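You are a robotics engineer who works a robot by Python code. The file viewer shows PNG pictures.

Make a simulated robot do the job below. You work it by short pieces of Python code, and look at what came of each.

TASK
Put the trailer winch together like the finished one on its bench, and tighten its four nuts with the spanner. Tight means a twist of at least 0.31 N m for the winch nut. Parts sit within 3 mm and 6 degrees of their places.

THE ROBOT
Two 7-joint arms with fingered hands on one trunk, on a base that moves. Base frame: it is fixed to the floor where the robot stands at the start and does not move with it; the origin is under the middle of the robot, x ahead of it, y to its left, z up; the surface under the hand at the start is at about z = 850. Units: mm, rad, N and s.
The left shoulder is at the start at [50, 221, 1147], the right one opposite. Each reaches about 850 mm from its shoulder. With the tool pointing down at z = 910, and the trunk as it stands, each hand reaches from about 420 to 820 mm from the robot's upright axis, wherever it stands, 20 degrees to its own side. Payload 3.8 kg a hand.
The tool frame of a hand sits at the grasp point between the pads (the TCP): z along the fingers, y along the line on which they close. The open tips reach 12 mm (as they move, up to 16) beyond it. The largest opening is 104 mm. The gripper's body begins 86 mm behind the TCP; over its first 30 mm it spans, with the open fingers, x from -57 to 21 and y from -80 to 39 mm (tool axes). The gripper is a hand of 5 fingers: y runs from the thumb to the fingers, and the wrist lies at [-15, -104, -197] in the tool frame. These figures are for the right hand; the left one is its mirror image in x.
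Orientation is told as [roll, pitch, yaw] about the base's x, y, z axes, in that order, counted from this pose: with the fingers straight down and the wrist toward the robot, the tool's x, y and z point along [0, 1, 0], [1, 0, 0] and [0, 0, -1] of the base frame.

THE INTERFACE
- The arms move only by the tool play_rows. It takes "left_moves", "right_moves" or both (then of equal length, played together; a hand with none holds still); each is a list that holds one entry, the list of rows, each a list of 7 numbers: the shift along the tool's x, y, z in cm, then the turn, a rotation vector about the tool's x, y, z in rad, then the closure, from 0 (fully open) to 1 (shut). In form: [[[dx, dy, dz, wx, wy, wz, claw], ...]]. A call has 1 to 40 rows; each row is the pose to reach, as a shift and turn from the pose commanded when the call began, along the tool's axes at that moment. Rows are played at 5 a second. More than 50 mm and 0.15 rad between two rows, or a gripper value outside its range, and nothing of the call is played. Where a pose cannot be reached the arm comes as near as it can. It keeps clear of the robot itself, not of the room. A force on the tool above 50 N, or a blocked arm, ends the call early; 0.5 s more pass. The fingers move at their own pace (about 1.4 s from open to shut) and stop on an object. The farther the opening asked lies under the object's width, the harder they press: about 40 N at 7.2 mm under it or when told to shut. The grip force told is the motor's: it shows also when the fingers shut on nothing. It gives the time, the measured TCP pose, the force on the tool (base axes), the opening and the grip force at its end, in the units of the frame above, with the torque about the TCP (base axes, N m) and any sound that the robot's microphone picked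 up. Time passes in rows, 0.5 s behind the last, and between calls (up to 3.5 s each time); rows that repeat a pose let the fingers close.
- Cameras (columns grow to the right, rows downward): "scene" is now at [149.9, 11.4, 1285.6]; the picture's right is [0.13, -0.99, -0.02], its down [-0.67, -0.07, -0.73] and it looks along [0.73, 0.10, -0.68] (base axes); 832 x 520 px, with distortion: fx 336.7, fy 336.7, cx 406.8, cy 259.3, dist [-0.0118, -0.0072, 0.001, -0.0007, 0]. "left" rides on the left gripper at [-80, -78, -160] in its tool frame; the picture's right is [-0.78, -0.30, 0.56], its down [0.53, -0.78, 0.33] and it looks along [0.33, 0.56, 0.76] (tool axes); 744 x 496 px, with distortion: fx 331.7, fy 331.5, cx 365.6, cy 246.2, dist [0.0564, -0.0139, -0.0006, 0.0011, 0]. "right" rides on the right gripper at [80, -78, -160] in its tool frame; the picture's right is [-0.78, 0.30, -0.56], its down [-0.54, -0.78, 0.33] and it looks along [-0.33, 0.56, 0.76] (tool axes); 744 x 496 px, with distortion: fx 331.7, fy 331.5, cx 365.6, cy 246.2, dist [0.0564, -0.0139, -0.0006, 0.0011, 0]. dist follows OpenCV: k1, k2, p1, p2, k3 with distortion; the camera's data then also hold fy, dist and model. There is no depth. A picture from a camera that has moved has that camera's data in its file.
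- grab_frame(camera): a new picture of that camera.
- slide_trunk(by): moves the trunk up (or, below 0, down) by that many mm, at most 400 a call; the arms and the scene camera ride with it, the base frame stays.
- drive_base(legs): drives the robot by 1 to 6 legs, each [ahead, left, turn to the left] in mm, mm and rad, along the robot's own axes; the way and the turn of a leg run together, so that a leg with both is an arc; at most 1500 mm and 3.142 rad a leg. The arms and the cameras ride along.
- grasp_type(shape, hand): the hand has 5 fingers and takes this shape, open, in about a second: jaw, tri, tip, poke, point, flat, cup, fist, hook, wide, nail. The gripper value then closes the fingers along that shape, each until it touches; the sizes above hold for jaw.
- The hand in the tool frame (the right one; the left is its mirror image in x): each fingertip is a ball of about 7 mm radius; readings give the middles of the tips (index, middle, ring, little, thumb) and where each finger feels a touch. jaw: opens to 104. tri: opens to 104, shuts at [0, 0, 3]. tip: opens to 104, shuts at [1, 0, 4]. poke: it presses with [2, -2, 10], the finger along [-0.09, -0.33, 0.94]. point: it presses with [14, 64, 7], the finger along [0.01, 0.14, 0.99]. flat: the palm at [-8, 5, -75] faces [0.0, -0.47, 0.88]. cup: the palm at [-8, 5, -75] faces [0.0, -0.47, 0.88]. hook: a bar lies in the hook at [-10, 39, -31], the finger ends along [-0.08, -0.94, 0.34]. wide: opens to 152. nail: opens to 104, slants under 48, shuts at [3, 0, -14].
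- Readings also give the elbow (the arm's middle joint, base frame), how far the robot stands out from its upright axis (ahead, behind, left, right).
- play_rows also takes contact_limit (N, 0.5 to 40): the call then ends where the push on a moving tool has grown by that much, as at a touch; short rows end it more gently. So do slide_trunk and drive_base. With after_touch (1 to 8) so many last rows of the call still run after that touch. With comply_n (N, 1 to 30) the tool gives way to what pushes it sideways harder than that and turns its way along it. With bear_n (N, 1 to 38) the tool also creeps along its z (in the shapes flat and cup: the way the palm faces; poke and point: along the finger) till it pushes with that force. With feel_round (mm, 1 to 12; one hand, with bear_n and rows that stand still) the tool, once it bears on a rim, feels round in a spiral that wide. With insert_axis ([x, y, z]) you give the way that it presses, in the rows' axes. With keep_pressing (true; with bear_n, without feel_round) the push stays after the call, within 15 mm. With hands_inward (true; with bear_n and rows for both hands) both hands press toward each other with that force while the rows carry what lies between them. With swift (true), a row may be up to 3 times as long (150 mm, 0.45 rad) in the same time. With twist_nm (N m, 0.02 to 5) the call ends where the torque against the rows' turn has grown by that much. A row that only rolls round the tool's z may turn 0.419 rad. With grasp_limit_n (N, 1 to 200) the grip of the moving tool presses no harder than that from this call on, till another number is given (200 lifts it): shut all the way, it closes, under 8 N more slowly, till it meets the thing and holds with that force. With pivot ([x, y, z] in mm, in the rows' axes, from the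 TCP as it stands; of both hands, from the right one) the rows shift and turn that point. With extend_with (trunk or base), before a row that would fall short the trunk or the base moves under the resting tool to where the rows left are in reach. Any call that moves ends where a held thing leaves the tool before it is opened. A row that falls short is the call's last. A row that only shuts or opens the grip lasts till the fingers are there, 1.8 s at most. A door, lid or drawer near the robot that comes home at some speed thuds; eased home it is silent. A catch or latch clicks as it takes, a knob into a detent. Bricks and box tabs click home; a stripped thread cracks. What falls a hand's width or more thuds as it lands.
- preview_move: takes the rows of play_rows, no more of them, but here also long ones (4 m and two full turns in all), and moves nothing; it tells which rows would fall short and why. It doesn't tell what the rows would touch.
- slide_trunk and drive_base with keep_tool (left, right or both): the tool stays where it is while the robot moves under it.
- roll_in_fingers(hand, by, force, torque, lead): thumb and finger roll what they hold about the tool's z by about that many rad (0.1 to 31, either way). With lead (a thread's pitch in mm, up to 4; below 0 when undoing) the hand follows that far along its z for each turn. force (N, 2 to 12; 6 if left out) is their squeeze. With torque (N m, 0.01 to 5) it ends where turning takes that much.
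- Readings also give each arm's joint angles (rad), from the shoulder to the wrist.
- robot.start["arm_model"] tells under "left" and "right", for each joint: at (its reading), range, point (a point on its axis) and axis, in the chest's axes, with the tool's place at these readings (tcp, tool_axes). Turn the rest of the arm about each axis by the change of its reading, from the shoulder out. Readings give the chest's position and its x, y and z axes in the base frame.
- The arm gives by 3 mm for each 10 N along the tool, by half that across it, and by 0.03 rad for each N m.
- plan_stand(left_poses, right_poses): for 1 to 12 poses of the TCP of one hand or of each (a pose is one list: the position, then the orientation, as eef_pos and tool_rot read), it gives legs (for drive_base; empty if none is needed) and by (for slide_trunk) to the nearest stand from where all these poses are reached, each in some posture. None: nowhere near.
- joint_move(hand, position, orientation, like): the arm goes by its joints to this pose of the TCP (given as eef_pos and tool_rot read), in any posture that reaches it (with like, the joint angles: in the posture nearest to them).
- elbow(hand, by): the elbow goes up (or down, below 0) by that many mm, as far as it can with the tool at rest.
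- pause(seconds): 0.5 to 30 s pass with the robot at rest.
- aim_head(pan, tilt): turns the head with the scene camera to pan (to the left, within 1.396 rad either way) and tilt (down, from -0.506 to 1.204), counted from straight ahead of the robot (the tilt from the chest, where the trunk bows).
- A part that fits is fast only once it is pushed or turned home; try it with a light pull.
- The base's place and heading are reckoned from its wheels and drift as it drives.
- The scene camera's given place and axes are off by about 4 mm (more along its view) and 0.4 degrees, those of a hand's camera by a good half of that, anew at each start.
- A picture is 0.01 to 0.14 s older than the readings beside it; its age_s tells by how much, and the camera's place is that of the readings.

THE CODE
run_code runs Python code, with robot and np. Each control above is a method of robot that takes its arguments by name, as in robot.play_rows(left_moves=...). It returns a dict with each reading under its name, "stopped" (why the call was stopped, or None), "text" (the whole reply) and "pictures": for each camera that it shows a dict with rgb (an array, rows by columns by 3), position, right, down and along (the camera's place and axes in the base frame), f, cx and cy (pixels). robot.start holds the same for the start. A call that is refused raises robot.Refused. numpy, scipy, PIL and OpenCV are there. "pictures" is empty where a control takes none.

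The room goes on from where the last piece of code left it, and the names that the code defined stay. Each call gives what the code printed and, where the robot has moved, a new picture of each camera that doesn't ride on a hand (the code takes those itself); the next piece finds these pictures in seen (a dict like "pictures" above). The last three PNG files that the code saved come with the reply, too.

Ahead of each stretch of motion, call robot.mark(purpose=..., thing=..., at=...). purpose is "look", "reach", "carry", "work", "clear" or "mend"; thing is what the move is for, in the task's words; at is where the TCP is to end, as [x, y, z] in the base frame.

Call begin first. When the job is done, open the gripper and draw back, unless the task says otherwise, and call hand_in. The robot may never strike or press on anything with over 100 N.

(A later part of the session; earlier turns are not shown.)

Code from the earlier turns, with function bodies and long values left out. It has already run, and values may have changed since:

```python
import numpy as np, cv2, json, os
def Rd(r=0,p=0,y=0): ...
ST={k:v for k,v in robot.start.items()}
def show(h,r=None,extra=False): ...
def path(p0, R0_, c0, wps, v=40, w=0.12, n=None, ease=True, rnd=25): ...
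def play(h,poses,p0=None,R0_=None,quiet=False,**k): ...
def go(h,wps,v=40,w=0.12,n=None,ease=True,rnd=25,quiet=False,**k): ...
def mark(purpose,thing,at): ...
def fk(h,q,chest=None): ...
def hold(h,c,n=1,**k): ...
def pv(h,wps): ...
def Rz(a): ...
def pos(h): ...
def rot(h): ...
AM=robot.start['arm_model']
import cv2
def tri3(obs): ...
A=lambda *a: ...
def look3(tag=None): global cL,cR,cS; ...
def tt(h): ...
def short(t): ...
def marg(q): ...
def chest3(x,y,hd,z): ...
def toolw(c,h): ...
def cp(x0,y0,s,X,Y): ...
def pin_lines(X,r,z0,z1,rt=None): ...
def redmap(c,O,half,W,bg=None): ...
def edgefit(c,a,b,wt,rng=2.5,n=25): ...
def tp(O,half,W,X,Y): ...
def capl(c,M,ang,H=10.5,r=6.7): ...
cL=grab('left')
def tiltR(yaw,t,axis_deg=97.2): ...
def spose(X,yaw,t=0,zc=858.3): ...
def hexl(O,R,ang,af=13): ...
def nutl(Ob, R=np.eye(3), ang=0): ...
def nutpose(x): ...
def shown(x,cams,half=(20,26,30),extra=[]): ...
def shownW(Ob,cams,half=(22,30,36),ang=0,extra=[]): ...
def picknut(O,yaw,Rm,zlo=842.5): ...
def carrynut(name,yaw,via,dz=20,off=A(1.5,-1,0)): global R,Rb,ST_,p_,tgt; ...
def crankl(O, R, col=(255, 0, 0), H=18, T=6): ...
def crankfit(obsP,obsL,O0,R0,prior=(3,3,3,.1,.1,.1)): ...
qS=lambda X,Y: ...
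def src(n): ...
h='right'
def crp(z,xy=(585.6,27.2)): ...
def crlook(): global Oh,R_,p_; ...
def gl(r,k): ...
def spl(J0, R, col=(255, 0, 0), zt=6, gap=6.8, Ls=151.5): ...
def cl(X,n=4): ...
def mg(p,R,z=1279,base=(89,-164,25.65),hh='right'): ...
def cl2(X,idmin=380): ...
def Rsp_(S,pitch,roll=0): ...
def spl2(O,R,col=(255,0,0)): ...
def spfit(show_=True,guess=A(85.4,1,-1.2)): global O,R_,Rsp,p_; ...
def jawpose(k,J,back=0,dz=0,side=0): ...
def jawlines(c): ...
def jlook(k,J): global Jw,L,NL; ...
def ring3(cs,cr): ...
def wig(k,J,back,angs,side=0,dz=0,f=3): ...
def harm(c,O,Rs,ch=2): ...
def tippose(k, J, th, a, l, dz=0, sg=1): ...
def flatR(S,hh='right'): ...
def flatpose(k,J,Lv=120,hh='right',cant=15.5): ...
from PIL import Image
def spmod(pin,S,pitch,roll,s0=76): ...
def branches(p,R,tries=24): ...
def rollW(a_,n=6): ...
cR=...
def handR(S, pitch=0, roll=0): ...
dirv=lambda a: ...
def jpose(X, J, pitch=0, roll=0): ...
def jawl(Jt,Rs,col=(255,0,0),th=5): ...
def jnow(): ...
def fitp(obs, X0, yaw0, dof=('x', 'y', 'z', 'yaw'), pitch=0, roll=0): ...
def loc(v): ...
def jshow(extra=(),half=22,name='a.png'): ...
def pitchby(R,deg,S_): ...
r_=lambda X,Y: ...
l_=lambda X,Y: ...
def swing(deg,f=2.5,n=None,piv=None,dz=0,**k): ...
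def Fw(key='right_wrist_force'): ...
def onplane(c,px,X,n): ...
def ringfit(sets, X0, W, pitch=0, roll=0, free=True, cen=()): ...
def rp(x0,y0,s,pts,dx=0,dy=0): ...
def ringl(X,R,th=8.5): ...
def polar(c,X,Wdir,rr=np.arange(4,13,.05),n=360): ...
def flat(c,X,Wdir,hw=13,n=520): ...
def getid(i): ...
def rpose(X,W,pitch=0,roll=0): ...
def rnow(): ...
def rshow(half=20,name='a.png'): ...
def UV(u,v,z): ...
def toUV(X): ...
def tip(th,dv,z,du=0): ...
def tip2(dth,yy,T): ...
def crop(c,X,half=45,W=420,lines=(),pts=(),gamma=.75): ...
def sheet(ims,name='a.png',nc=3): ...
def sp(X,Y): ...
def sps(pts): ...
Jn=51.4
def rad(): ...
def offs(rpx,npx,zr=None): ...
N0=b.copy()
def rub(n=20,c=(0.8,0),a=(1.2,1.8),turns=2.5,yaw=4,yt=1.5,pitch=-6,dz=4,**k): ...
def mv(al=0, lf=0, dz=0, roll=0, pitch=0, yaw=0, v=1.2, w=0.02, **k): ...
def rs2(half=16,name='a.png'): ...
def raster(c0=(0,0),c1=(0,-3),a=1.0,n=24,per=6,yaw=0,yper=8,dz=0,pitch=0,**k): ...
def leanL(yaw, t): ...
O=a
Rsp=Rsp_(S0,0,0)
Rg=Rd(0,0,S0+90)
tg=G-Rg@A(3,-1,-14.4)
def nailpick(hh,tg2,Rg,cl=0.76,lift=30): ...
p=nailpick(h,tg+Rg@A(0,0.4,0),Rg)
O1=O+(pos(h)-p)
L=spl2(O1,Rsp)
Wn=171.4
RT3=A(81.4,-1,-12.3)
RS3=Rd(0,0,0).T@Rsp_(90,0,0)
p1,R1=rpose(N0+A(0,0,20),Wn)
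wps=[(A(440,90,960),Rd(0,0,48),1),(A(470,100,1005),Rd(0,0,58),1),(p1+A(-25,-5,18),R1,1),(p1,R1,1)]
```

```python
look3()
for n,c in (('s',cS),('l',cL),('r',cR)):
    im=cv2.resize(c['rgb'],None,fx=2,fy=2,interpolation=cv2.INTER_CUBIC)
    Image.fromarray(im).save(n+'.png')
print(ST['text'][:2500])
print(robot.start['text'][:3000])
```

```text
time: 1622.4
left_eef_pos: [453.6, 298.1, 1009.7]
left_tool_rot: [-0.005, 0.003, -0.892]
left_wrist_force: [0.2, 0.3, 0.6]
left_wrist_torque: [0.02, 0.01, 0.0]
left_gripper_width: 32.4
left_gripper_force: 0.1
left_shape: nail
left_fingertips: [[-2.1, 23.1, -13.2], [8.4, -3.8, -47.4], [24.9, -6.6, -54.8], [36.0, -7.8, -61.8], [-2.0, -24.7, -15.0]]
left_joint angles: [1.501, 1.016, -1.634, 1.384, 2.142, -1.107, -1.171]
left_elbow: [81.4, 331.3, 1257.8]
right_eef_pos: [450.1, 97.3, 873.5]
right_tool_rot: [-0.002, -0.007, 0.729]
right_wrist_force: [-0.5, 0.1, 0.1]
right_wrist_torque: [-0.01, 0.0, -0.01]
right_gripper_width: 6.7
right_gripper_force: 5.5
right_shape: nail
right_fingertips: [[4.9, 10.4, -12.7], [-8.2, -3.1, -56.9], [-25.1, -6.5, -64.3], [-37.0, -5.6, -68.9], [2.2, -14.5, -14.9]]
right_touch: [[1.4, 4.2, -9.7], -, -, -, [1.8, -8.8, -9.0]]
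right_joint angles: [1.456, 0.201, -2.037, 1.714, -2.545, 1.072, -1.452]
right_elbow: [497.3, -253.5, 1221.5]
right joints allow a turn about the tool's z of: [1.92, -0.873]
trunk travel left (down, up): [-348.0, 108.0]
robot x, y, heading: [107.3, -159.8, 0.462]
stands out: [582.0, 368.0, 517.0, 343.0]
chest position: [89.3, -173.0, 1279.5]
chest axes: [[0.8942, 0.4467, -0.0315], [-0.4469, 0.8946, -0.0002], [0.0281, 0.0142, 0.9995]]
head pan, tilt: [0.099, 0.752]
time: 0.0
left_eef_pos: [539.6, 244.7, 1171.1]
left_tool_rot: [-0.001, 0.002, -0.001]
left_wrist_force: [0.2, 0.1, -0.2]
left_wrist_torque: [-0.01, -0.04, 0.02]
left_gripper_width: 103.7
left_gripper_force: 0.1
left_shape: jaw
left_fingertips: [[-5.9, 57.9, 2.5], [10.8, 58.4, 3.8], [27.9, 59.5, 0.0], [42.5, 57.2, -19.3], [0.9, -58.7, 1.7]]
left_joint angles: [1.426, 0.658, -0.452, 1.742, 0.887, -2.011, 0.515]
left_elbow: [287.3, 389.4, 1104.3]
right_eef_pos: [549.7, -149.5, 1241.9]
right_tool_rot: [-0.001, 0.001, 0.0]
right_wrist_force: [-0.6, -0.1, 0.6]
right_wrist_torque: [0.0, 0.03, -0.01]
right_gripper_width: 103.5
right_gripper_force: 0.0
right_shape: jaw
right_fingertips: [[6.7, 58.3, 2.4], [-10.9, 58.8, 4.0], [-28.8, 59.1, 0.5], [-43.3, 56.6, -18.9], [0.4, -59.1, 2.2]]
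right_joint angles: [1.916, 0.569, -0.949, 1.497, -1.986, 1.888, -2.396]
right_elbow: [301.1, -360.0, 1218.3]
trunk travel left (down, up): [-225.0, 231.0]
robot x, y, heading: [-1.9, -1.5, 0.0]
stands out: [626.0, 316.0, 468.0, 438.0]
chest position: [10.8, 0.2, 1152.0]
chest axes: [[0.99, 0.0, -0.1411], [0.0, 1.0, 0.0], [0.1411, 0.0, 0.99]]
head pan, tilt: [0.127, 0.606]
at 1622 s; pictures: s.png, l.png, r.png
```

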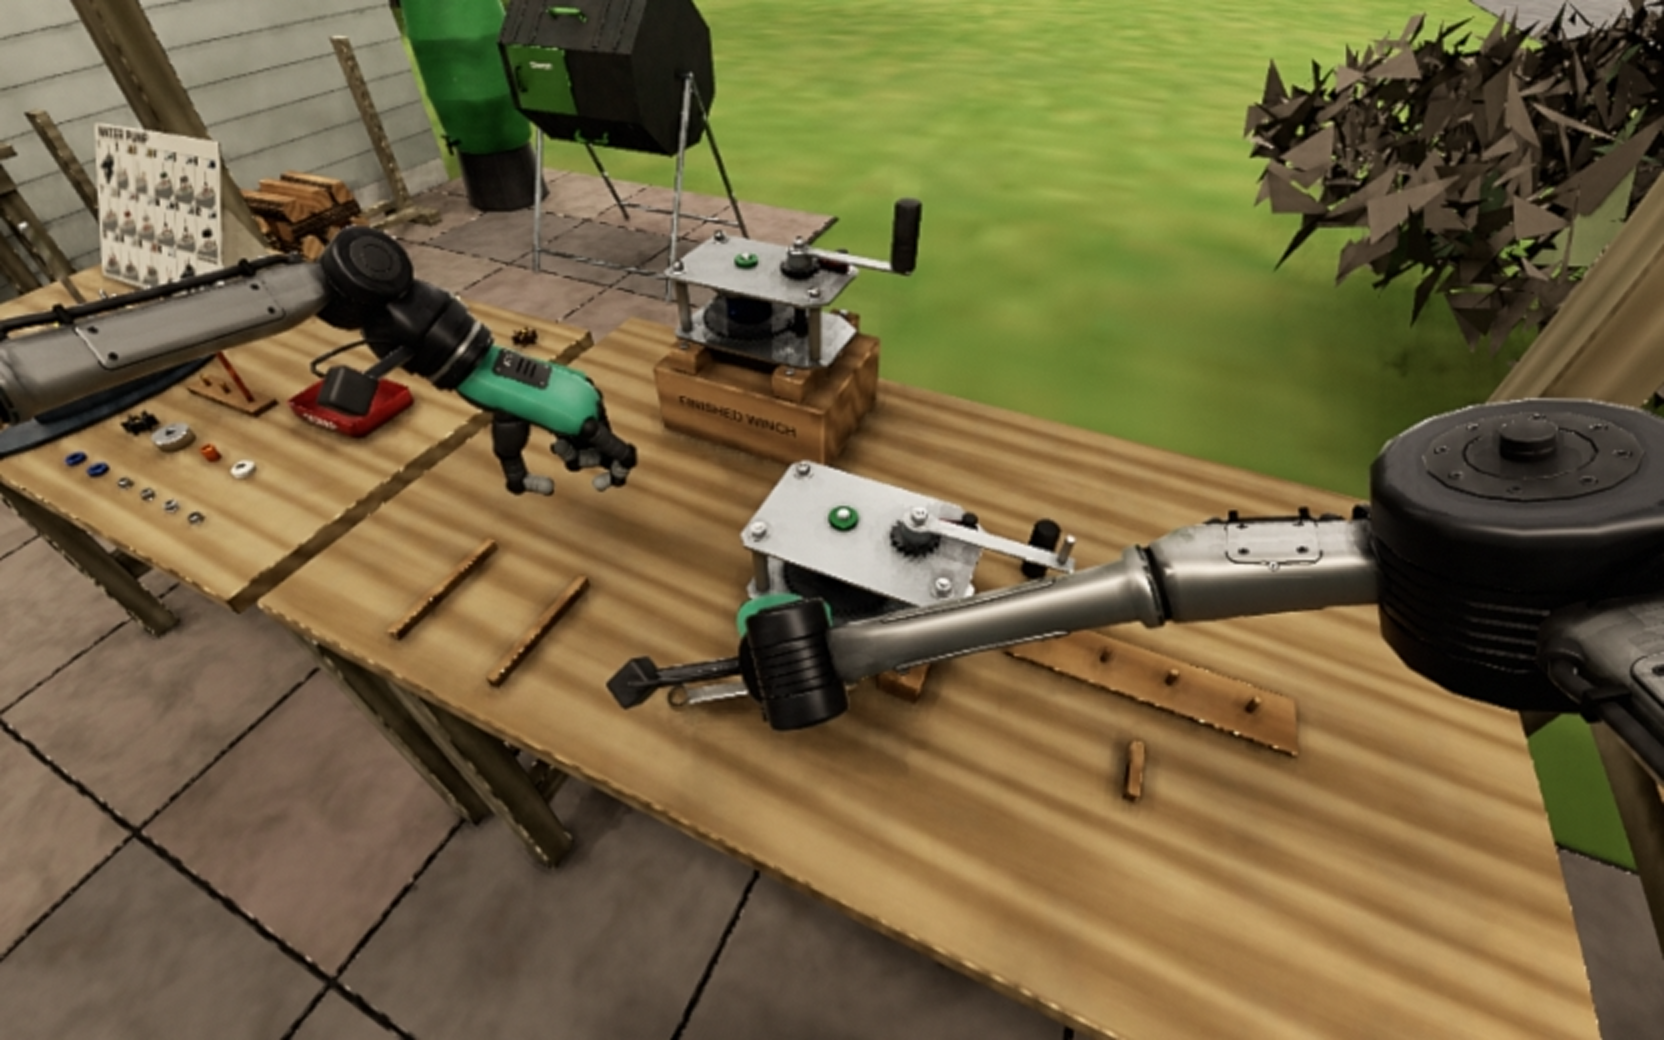

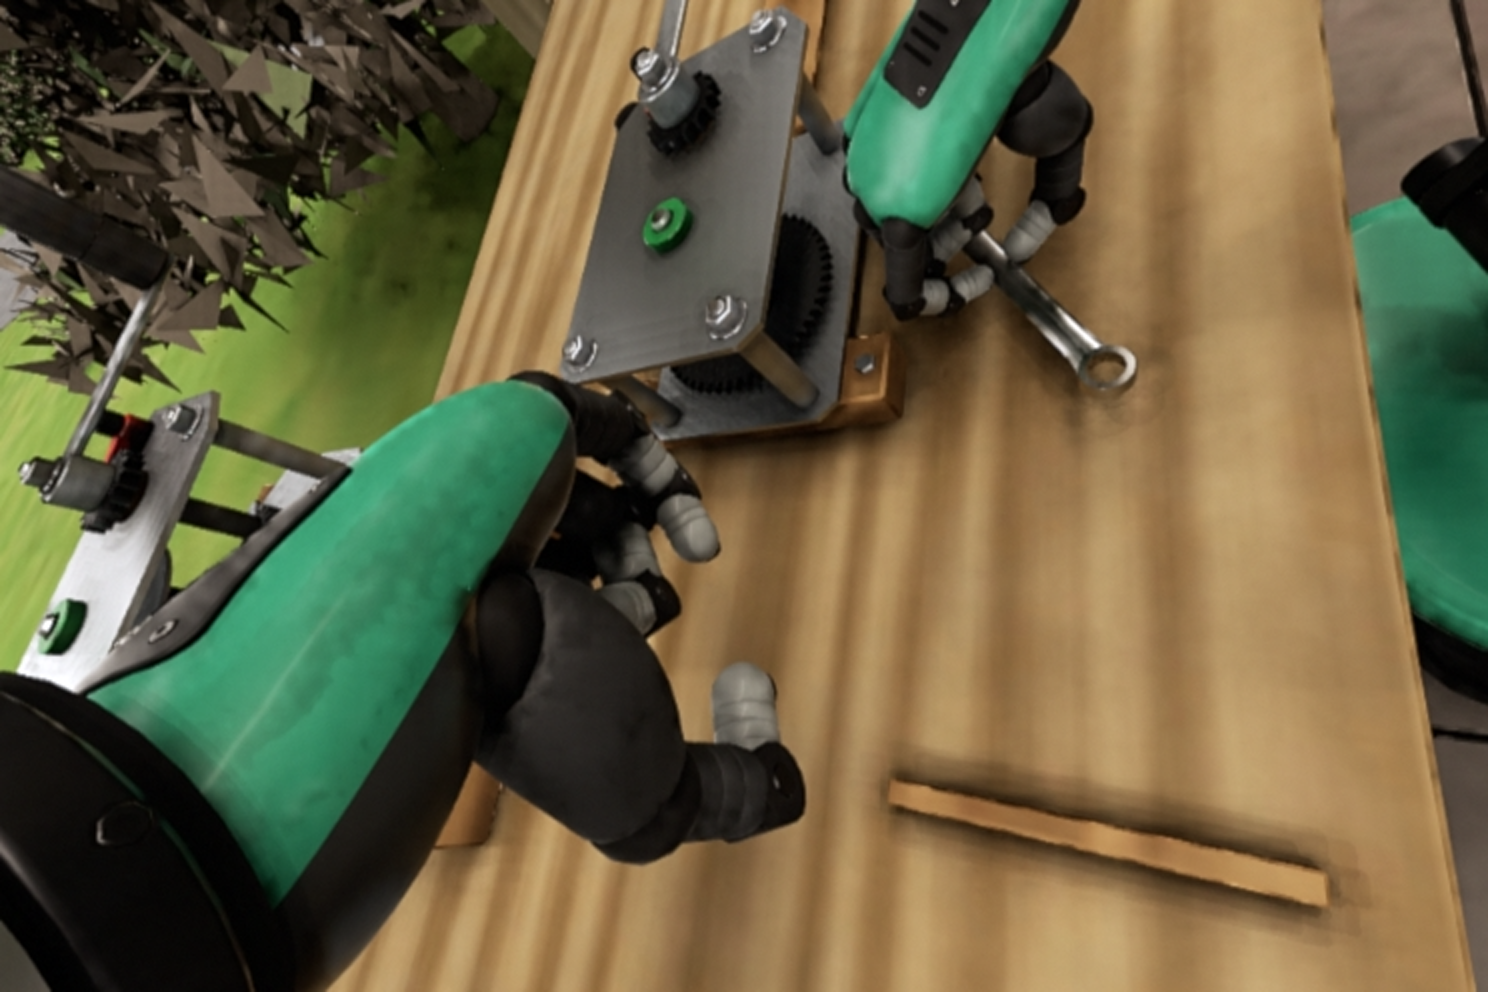

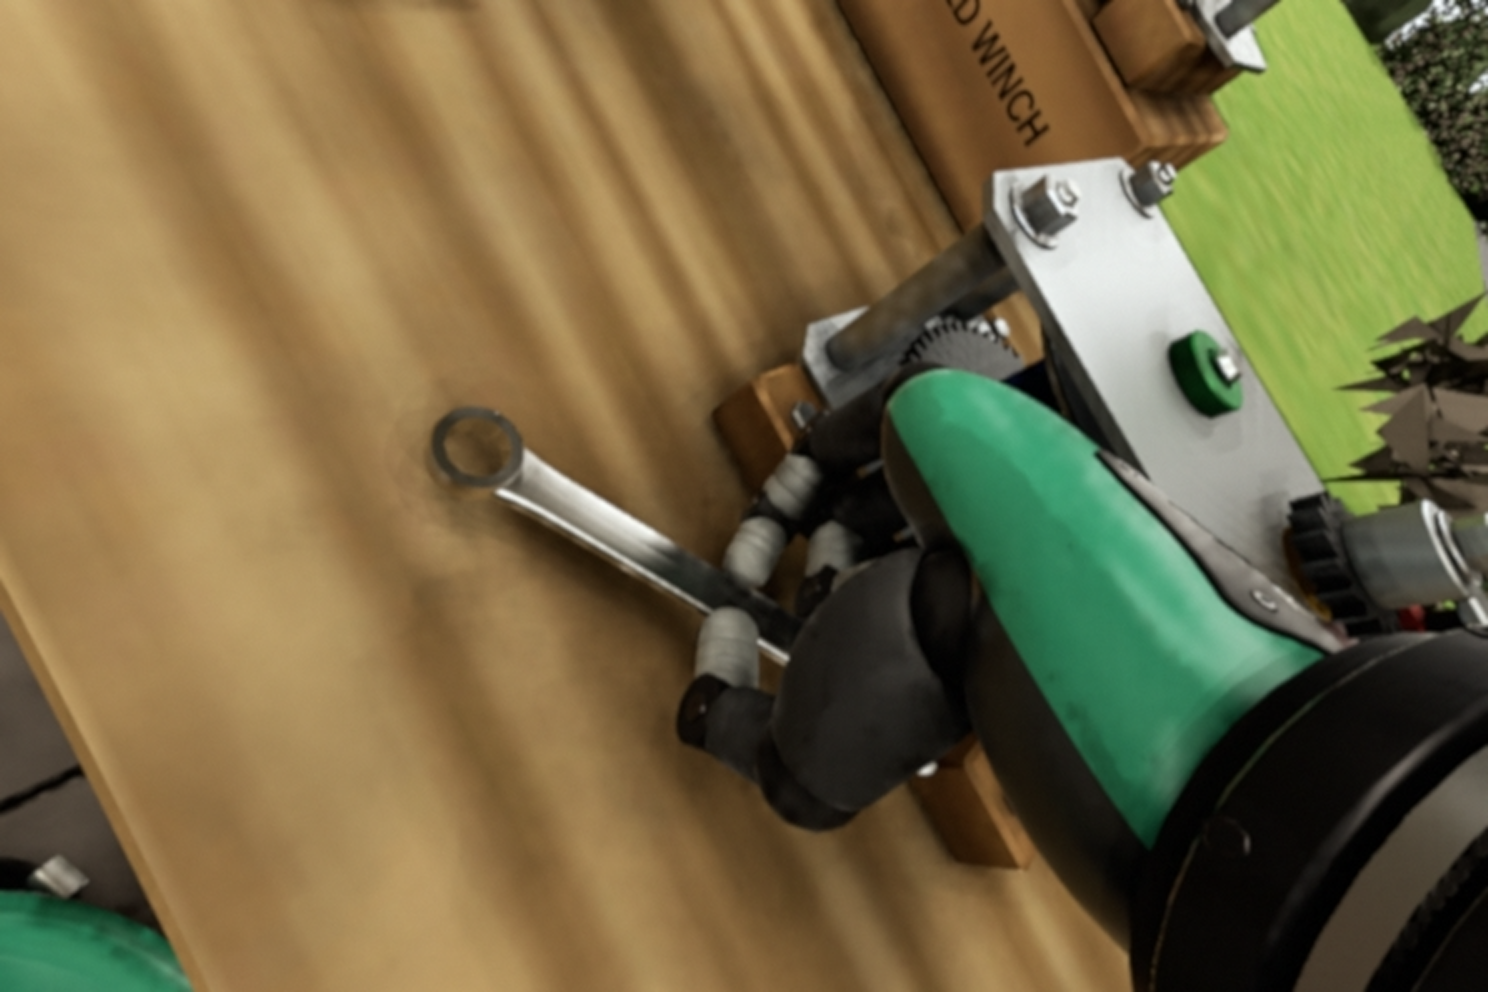

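```python
print(np.round(AM['right']['range'],2))
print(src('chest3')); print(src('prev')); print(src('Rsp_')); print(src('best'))
ch=chest3(89,-164,25.65,1279.5)
q=np.array(ST['right_joint angles']); a,b,_=fk('right',q,ch); print(a,pos('right'))
for W in (150,160,171.4):
    X=N0+A(0,0,9); p,R=rpose(X,W,0,0)
    print(W,np.round(p,1))
    for k,v in branches(p,R,40).items(): print('   ',k,np.round(v,2),round(marg(v).min(),2))
print(np.round(RS3,3),RT3)
```

```text
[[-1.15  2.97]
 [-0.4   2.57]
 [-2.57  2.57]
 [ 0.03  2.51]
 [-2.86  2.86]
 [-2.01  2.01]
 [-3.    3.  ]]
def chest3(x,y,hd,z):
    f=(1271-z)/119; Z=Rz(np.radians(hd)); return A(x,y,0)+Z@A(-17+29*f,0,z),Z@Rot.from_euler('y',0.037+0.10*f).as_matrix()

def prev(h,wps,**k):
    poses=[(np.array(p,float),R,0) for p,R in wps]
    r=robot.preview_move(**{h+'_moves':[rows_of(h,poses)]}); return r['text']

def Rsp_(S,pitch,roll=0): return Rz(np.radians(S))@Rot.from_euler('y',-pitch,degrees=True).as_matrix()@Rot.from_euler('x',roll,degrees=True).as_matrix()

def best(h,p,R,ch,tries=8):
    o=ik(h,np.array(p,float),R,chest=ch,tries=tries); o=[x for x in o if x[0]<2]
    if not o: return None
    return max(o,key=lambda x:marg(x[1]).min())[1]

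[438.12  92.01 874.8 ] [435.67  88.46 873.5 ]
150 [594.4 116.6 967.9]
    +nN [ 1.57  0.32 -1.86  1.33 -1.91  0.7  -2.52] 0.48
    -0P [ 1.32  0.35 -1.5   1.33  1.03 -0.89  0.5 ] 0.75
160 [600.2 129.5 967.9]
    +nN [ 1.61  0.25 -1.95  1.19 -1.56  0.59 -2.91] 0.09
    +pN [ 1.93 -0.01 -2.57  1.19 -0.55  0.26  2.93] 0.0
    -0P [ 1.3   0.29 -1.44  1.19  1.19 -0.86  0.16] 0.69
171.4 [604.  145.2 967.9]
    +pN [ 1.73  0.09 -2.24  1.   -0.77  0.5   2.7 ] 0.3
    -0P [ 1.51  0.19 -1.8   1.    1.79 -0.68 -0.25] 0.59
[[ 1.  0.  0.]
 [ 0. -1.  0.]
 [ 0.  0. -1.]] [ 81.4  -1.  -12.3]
at 1622 s; pictures: none, as the robot has not moved
```

```python
Wn=158
pT,RT_=rpose(N0+A(0,0,17)-1.0*dirv(Wn),Wn,0,0)
wps=[(A(431,90,965),Rd(0,0,42),1),(A(455,108,998),Rd(0,0,50),1),(A(520,132,998),Rd(0,0,61),1),(pT+A(-8,0,14),RT_,1),(pT,RT_,1)]
print(np.round(pT,1)); print(short(pv(h,[(p,R) for p,R,c in wps])))
ps=path(pos(h),rot(h),1,wps,v=14,w=0.05); print(len(ps))
```

```text
[600.2 126.5 975.9]
every row is in reach
24
at 1622 s; pictures: scene
```

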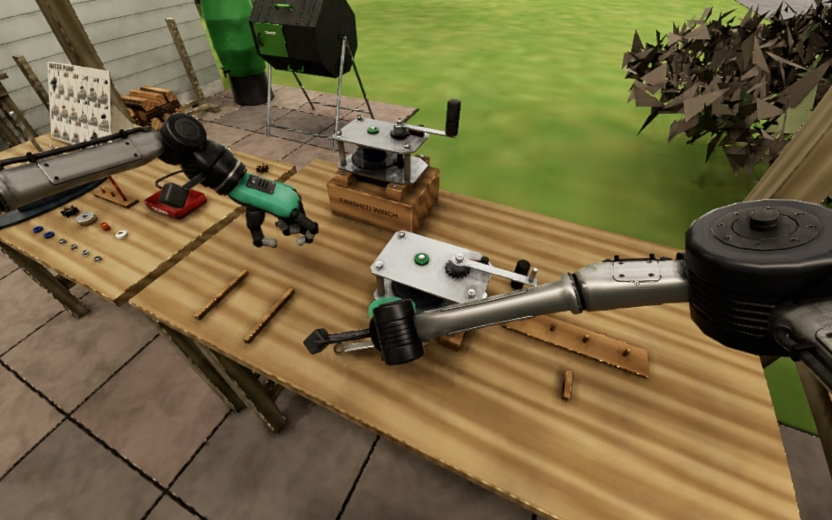

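```python
mark('carry','spanner',pT)
r=play(h,ps)
look3()
L=ringl(*rnow(),9.7)+nutl(N0-A(0,0,9),ang=Jn+30)[0:2]
Xm=N0+A(0,0,8); Xc=pos(h)+A(0,0,8)
sheet([crop(cR,Xm,25,600,L),crop(cL,Xm,25,600,L),crop(cS,Xm,25,600,L),crop(cR,Xc,100,600),crop(cL,Xc,100,600),crop(cS,Xc,100,600)],'a.png',3)
print(ST['right_joint angles'])
```

```text
right t 1627.7 pos [615.1, 136.5, 974.7] rot [ 0.2  0.1 68.5] F [-0.2, 0.1, -1.4] T [-0.04, 0.03, 0.04] w 6.6 g 5.3 stopped None
   | right_touch: [[1.1, 4.0, -9.5], -, -, -, [2.4, -9.2, -7.6]]
   | right joints allow a turn about the tool's z of: [1.745, 0.0]
[1.559, 0.283, -1.831, 1.21, -1.691, 0.672, -2.845]
at 1628 s; pictures: scene, a.png
```

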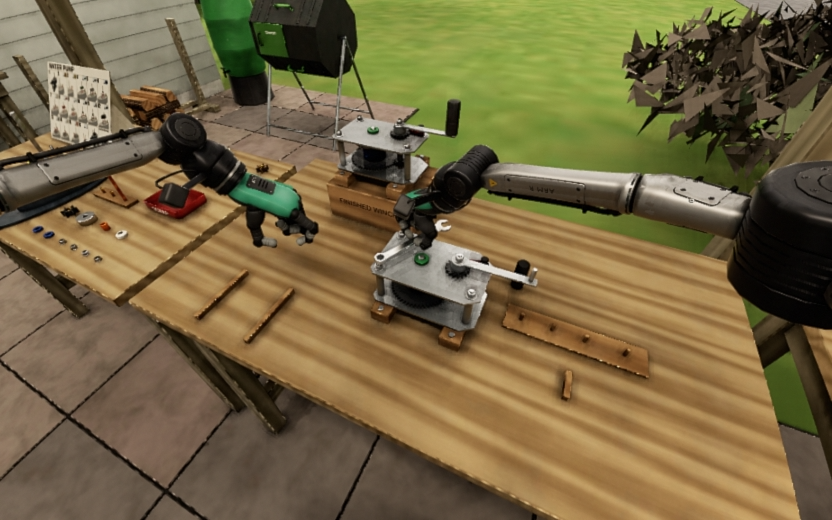

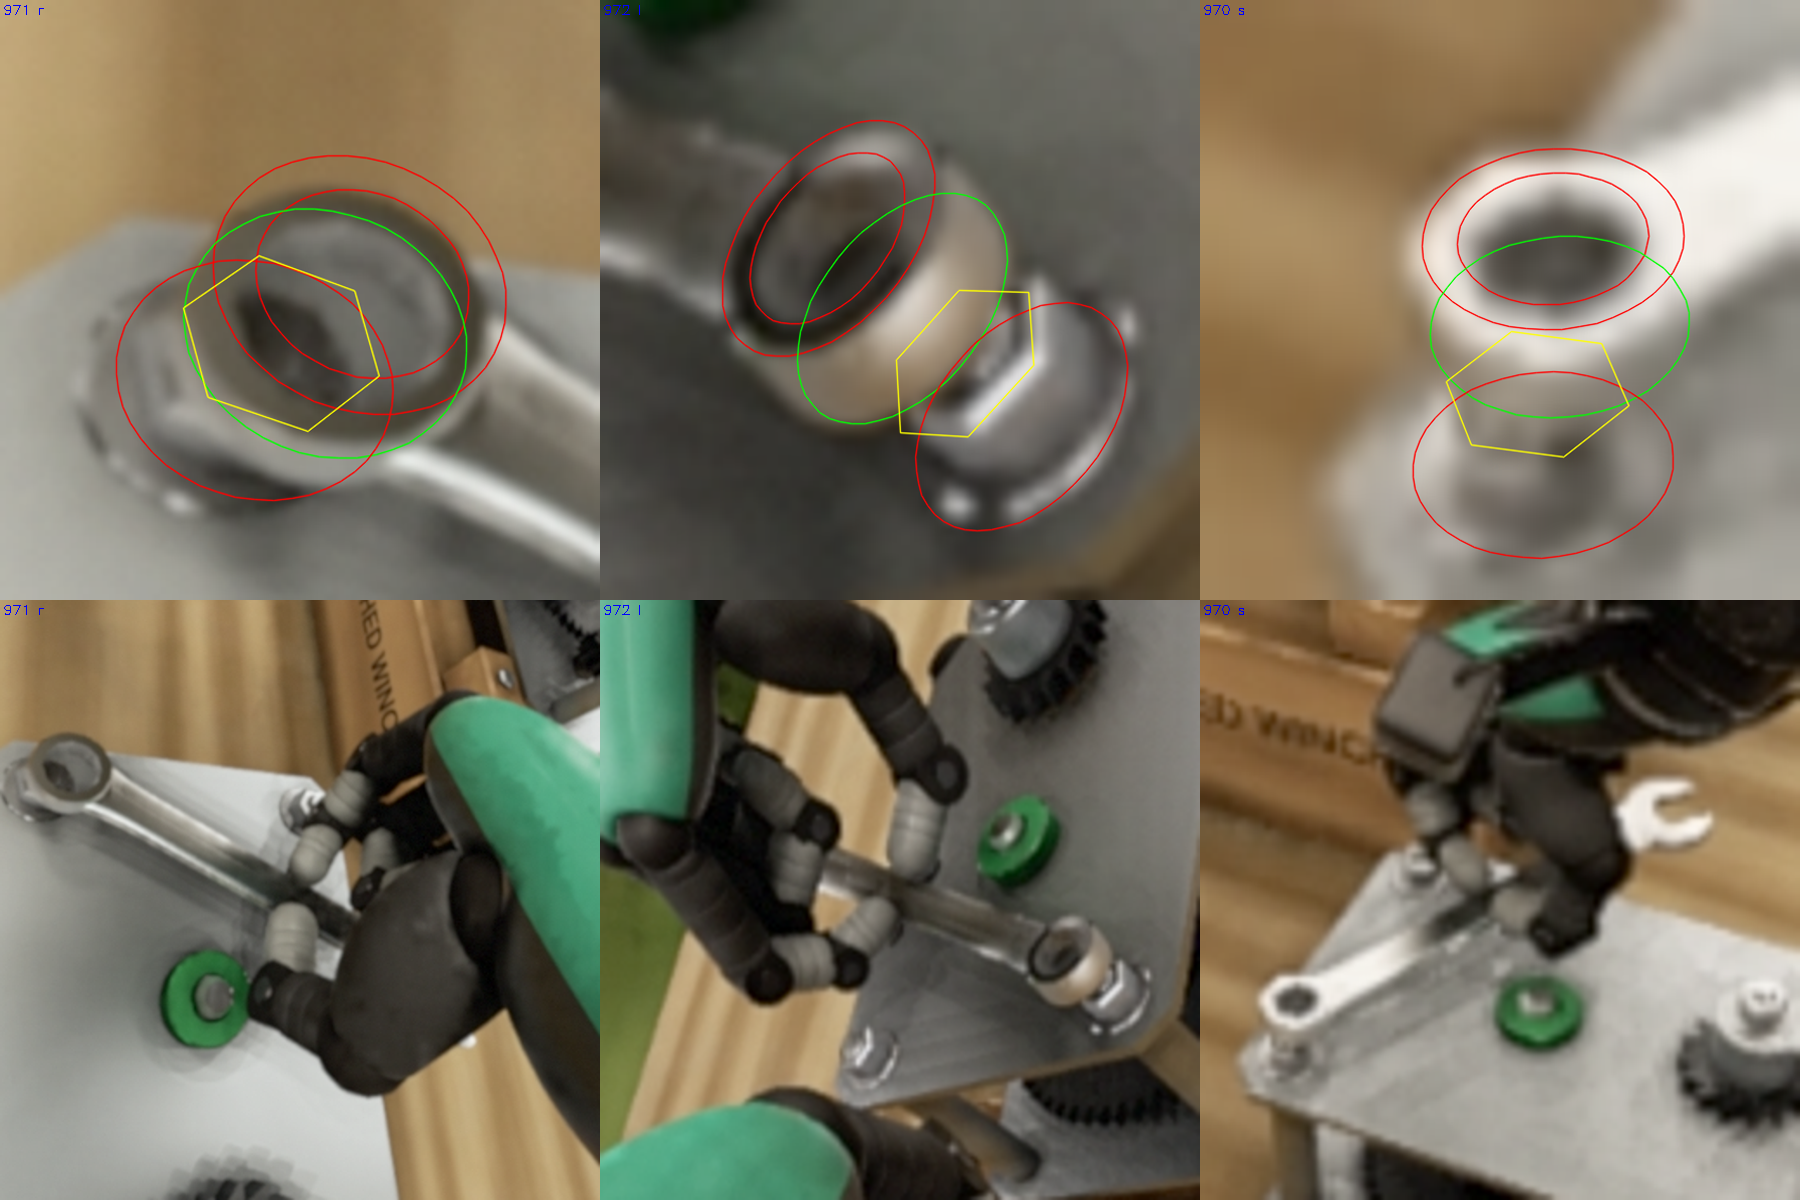

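```python
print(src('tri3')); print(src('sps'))
sheet([crop(cR,Xm,22,900),crop(cL,Xm,22,900)],'a.png',2)
```

```text
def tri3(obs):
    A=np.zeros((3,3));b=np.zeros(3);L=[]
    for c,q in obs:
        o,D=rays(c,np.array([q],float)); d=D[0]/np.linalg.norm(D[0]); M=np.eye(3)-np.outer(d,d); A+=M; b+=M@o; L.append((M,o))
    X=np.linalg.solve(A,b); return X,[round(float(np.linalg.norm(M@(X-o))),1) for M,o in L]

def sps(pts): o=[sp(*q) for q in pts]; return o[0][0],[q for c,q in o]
at 1628 s; pictures: a.png
```

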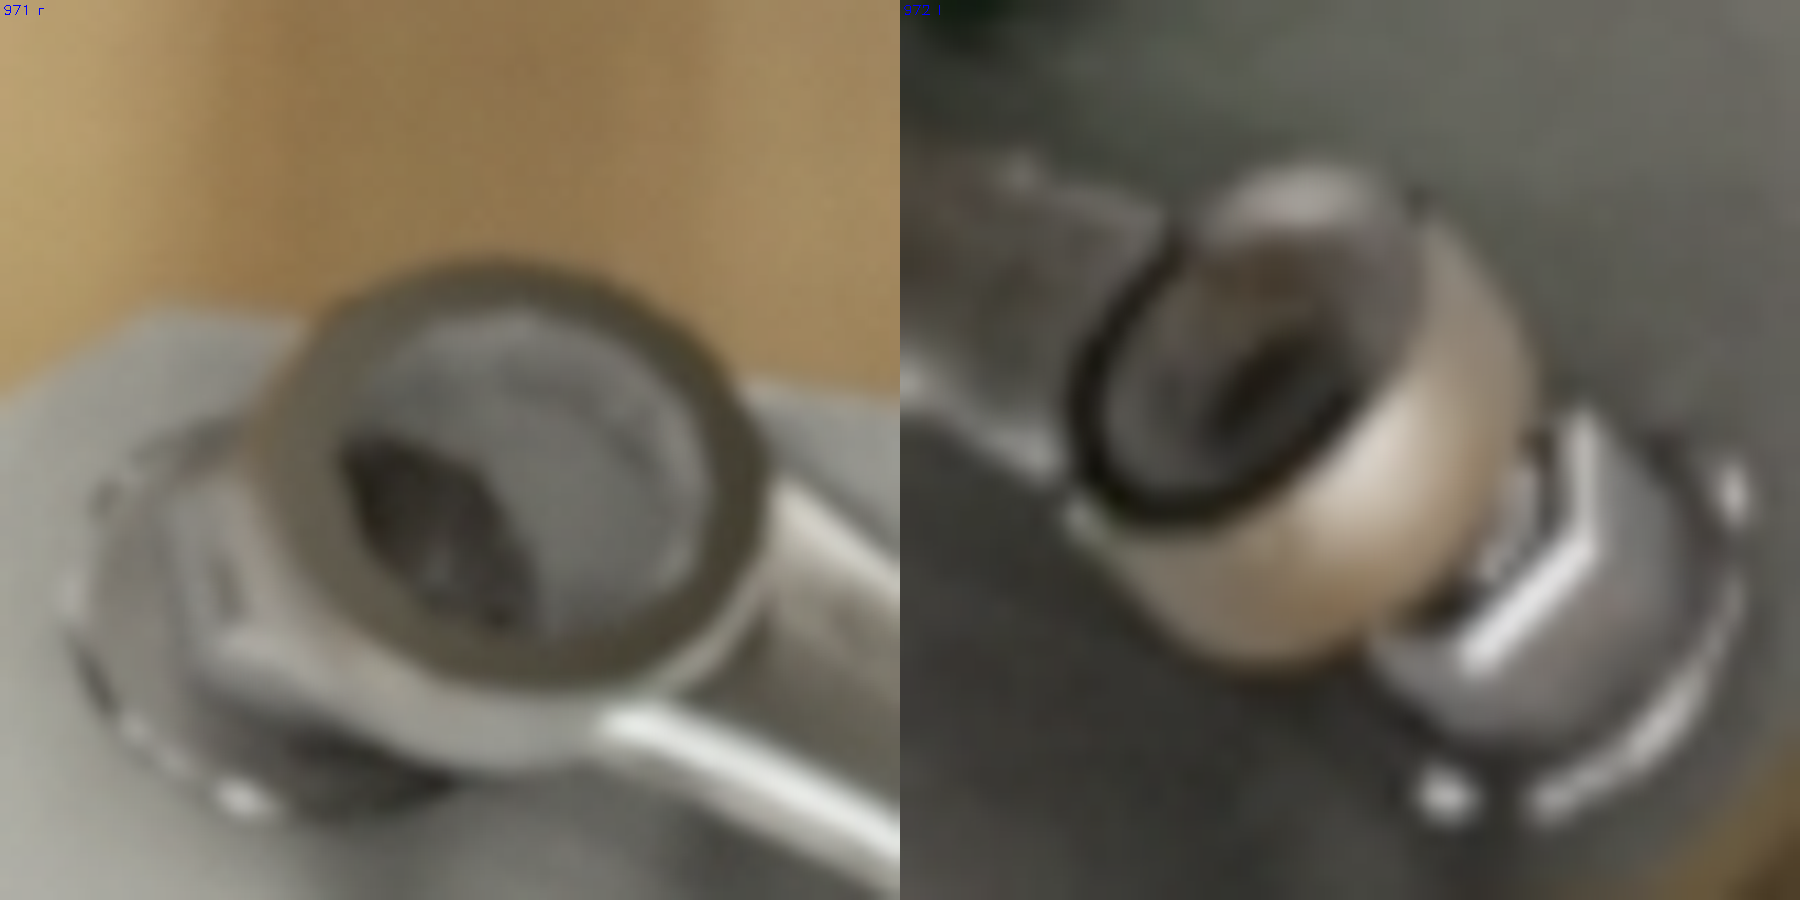

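```python
Xr=tri3([sp(510,475),sp(1250,350)]); Xf=tri3([sp(315,618),sp(1575,635)])
print(Xr,Xf,rnow()[0],N0)
print(Rz(np.radians(-158))@(Xr[0]-Xf[0]))
print(rot(h).T@(Xr[0]-pos(h)))
```

```text
(array([525.03, 153.85, 985.23]), [1.0, 1.0]) (array([521.79, 155.1 , 962.36]), [1.0, 1.0]) [525.57 155.24 987.33] [523.41 156.43 971.17]
[-3.47 -0.05 22.87]
[ 81.36  -2.49 -10.2 ]
at 1628 s; pictures: none, as the robot has not moved
```

```python
p=pos(h); R=rot(h); R=Rd(0,0,68.2)
p1=p+2.8*dirv(158)+A(0,0,-3); p2=p+2.8*dirv(158)+A(0,0,-17)
mark('carry','spanner',p2)
r=go(h,[(p1,R,1),(p2,R,1)],v=1.8,rnd=1,contact_limit=2.5)
look3()
Xm=N0+A(0,0,4); Xc=pos(h)+A(0,0,8)
sheet([crop(cR,Xm,22,600),crop(cL,Xm,22,600),crop(cS,Xm,22,600),crop(cR,Xc,100,600),crop(cL,Xc,100,600),crop(cS,Xc,100,600)],'a.png',3)
print(pos(h))
```

```text
right t 1630.7 pos [612.9, 136.9, 960.4] rot [ 0.3  0.1 69. ] F [-0.1, 0.3, 0.2] T [-0.01, 0.08, 0.01] w 6.7 g 4.8 stopped stopped in row 13 (right hand): the force on the tool changed by as much as was asked; the commanded pose now lies on the row's line, as far along as the tool got
   | right_touch: [[2.2, 4.3, -10.0], -, -, -, [1.2, -8.7, -8.1]]
   | right joints allow a turn about the tool's z of: [1.745, 0.0]
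   | stopped in row 13 (right hand): the force on the tool changed by as much as was asked; the commanded pose now lies on the row's line, as far along as the tool got
[599.02 125.73 960.4 ]
at 1631 s; pictures: scene, a.png
```

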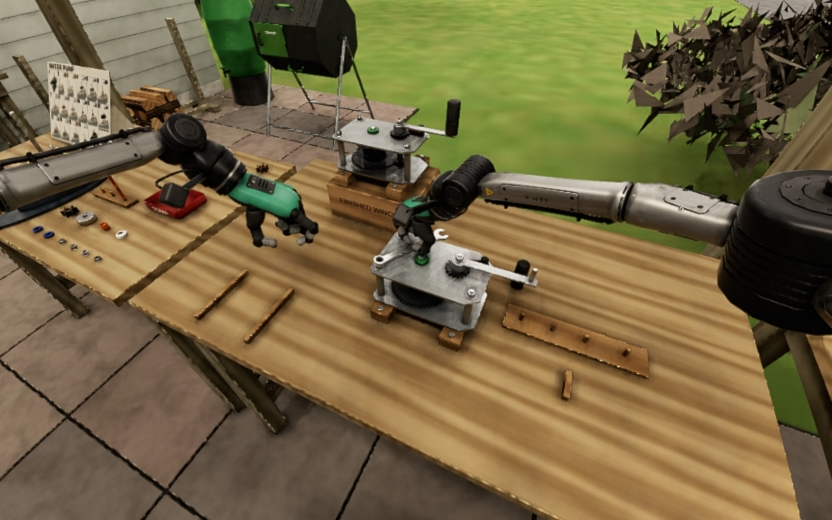

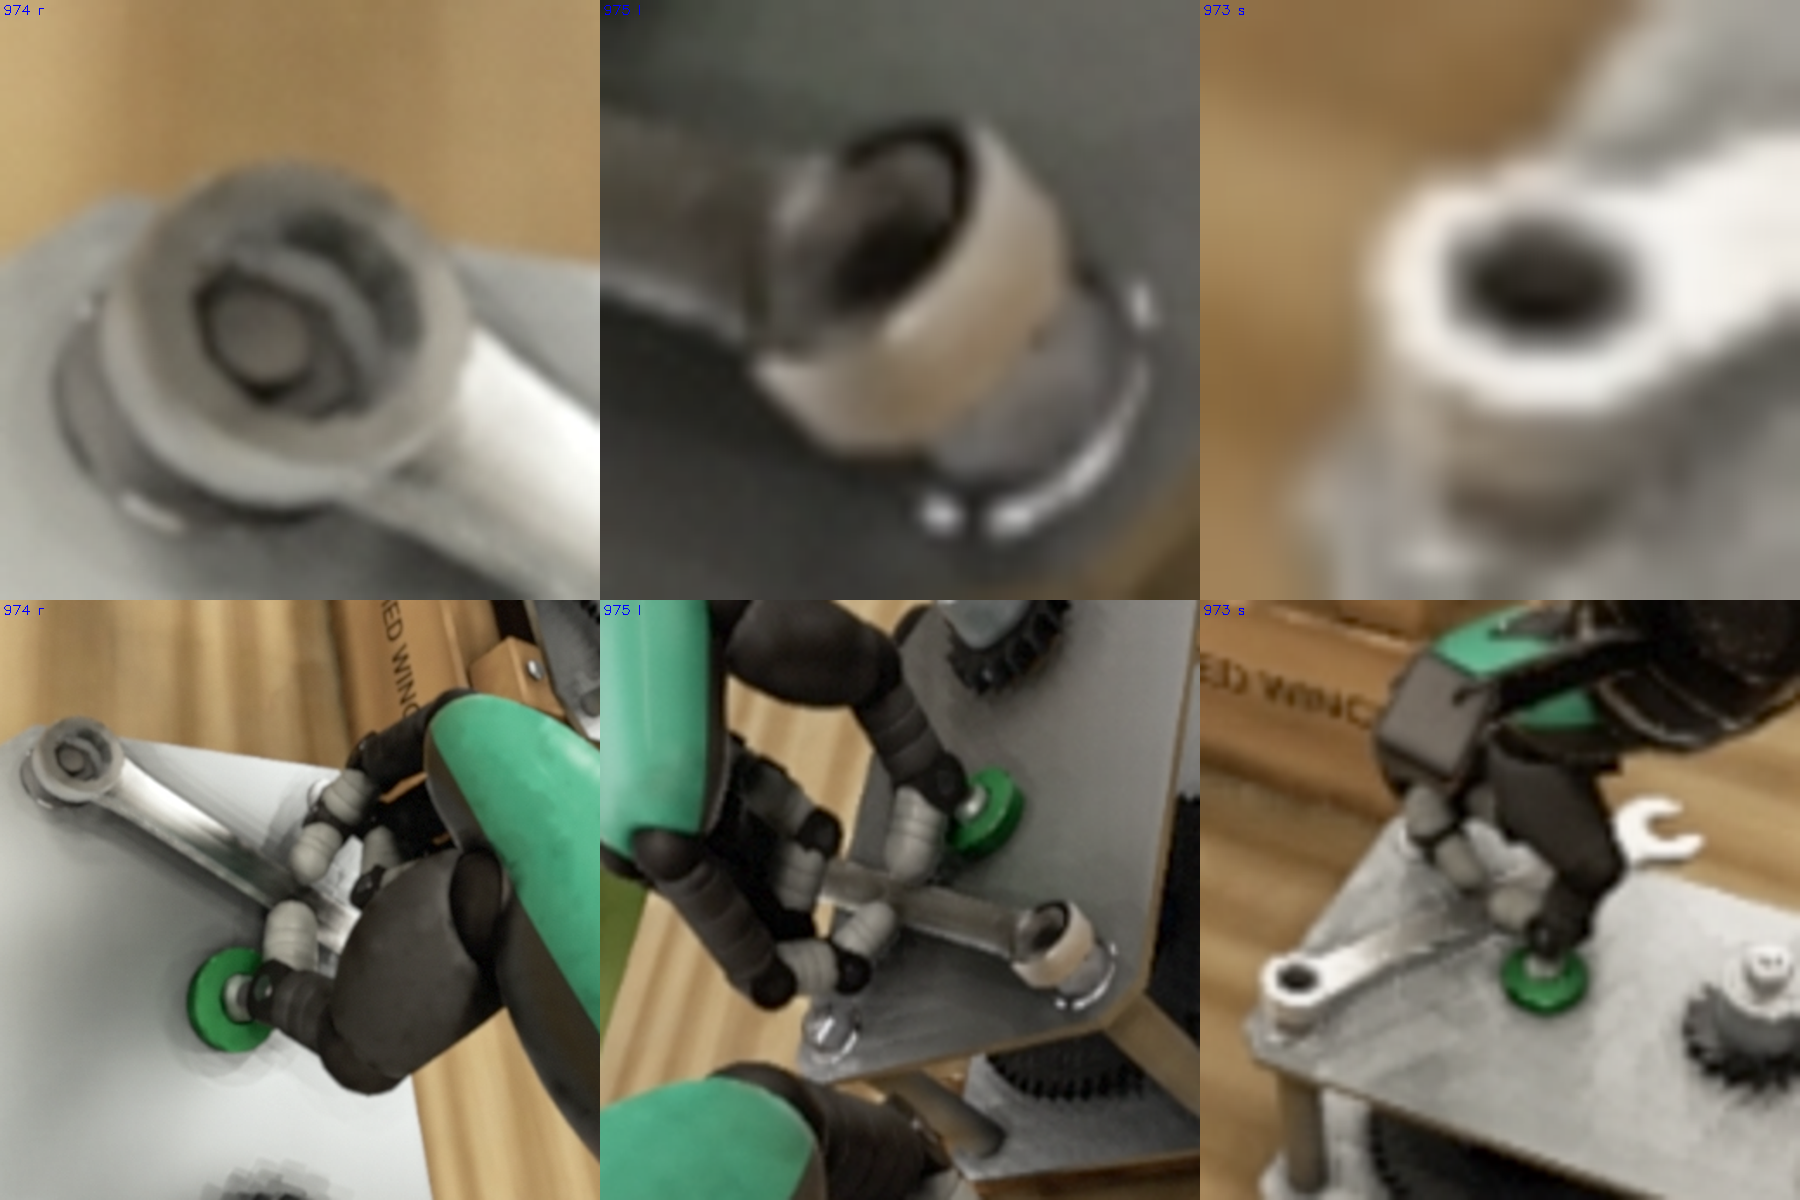

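```python
Nf=A(521.8,155.1,970.5)
for yw in (-80,-90,-100,-112,-125):
    Rg=Rd(0,0,yw); tg=Nf+A(0,0,5)-Rg@A(-3,-1,-14.4)
    print(yw,mg(tg,Rg,hh='left'),short(pv('left',[(tg+A(0,0,40),Rg),(tg,Rg)])))
print(ST['left_joint angles'])
for s_ in (135,):
  for W in (150,160,171):
    Rg=Rd(0,0,W-90); tg=Nf-s_*dirv(W)+A(0,0,-14)
    print(W,np.round(tg),{k:(np.round(v,2),round(marg(v).min(),2)) for k,v in branches(tg,Rg,30).items()})
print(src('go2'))
```

```text
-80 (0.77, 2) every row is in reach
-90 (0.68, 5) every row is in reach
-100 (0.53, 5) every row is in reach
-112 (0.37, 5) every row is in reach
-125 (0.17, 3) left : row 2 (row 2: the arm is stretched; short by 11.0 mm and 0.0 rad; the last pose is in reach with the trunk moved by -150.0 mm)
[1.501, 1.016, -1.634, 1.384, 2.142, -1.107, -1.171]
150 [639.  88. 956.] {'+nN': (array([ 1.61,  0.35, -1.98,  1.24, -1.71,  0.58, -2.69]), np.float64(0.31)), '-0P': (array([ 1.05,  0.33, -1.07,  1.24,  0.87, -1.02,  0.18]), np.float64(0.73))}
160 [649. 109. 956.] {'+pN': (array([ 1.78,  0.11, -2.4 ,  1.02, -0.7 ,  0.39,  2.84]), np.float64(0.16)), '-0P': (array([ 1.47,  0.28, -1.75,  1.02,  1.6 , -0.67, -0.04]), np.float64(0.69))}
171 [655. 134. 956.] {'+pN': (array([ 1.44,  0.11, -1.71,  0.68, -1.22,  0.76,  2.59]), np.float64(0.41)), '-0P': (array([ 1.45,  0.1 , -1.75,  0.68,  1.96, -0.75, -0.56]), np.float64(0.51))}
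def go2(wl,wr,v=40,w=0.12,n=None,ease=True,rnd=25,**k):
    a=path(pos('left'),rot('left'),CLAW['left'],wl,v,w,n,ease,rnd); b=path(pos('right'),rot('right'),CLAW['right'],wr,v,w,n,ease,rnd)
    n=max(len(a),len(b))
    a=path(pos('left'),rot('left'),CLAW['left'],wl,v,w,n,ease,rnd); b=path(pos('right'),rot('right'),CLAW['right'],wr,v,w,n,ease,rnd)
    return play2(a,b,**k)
at 1631 s; pictures: scene
```

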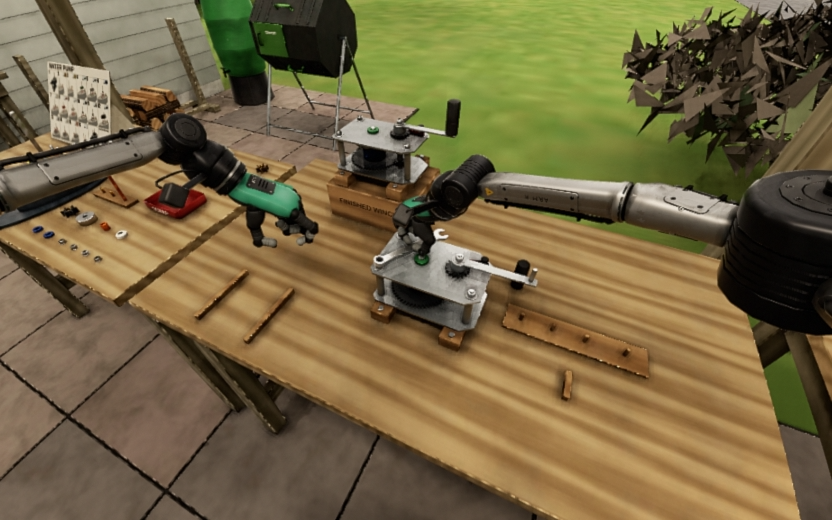

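```python
p=pos(h); R=Rd(0,0,68)
pw=A(650,72,1030)
mark('clear','spanner',pw)
r=play(h,[(p,R,0.9),(p,R,0.85),(p+A(0,0,1),R,0.82),(p+A(0,0,4),R,0.82),(p+A(0,0,12),R,0.82),(p+A(0,0,26),R,0.82),(p+A(6,-5,44),Rd(0,0,65),0.82),(p+A(20,-20,60),Rd(0,0,58),0.82),(p+A(38,-40,68),Rd(0,0,51),0.82),(pw+A(-3,3,0),Rd(0,0,46.5),0.82),(pw,Rd(0,0,45),0.82)])
look3()
Xm=N0+A(0,0,4); Xc=N0-70*dirv(158)
sheet([crop(cR,Xm,22,600),crop(cL,Xm,22,600),crop(cS,Xm,22,600),crop(cR,Xc,100,600),crop(cL,Xc,100,600),crop(cS,Xc,100,600)],'a.png',3)
```

```text
right t 1633.6 pos [662.9, 84.2, 1030.3] rot [-0.1 -0.4 45.8] F [0.1, -0.1, -0.1] T [-0.01, 0.03, 0.0] w 18.9 g 0.1 stopped None
   | right joints allow a turn about the tool's z of: [1.571, -0.349]
at 1634 s; pictures: scene, a.png
```

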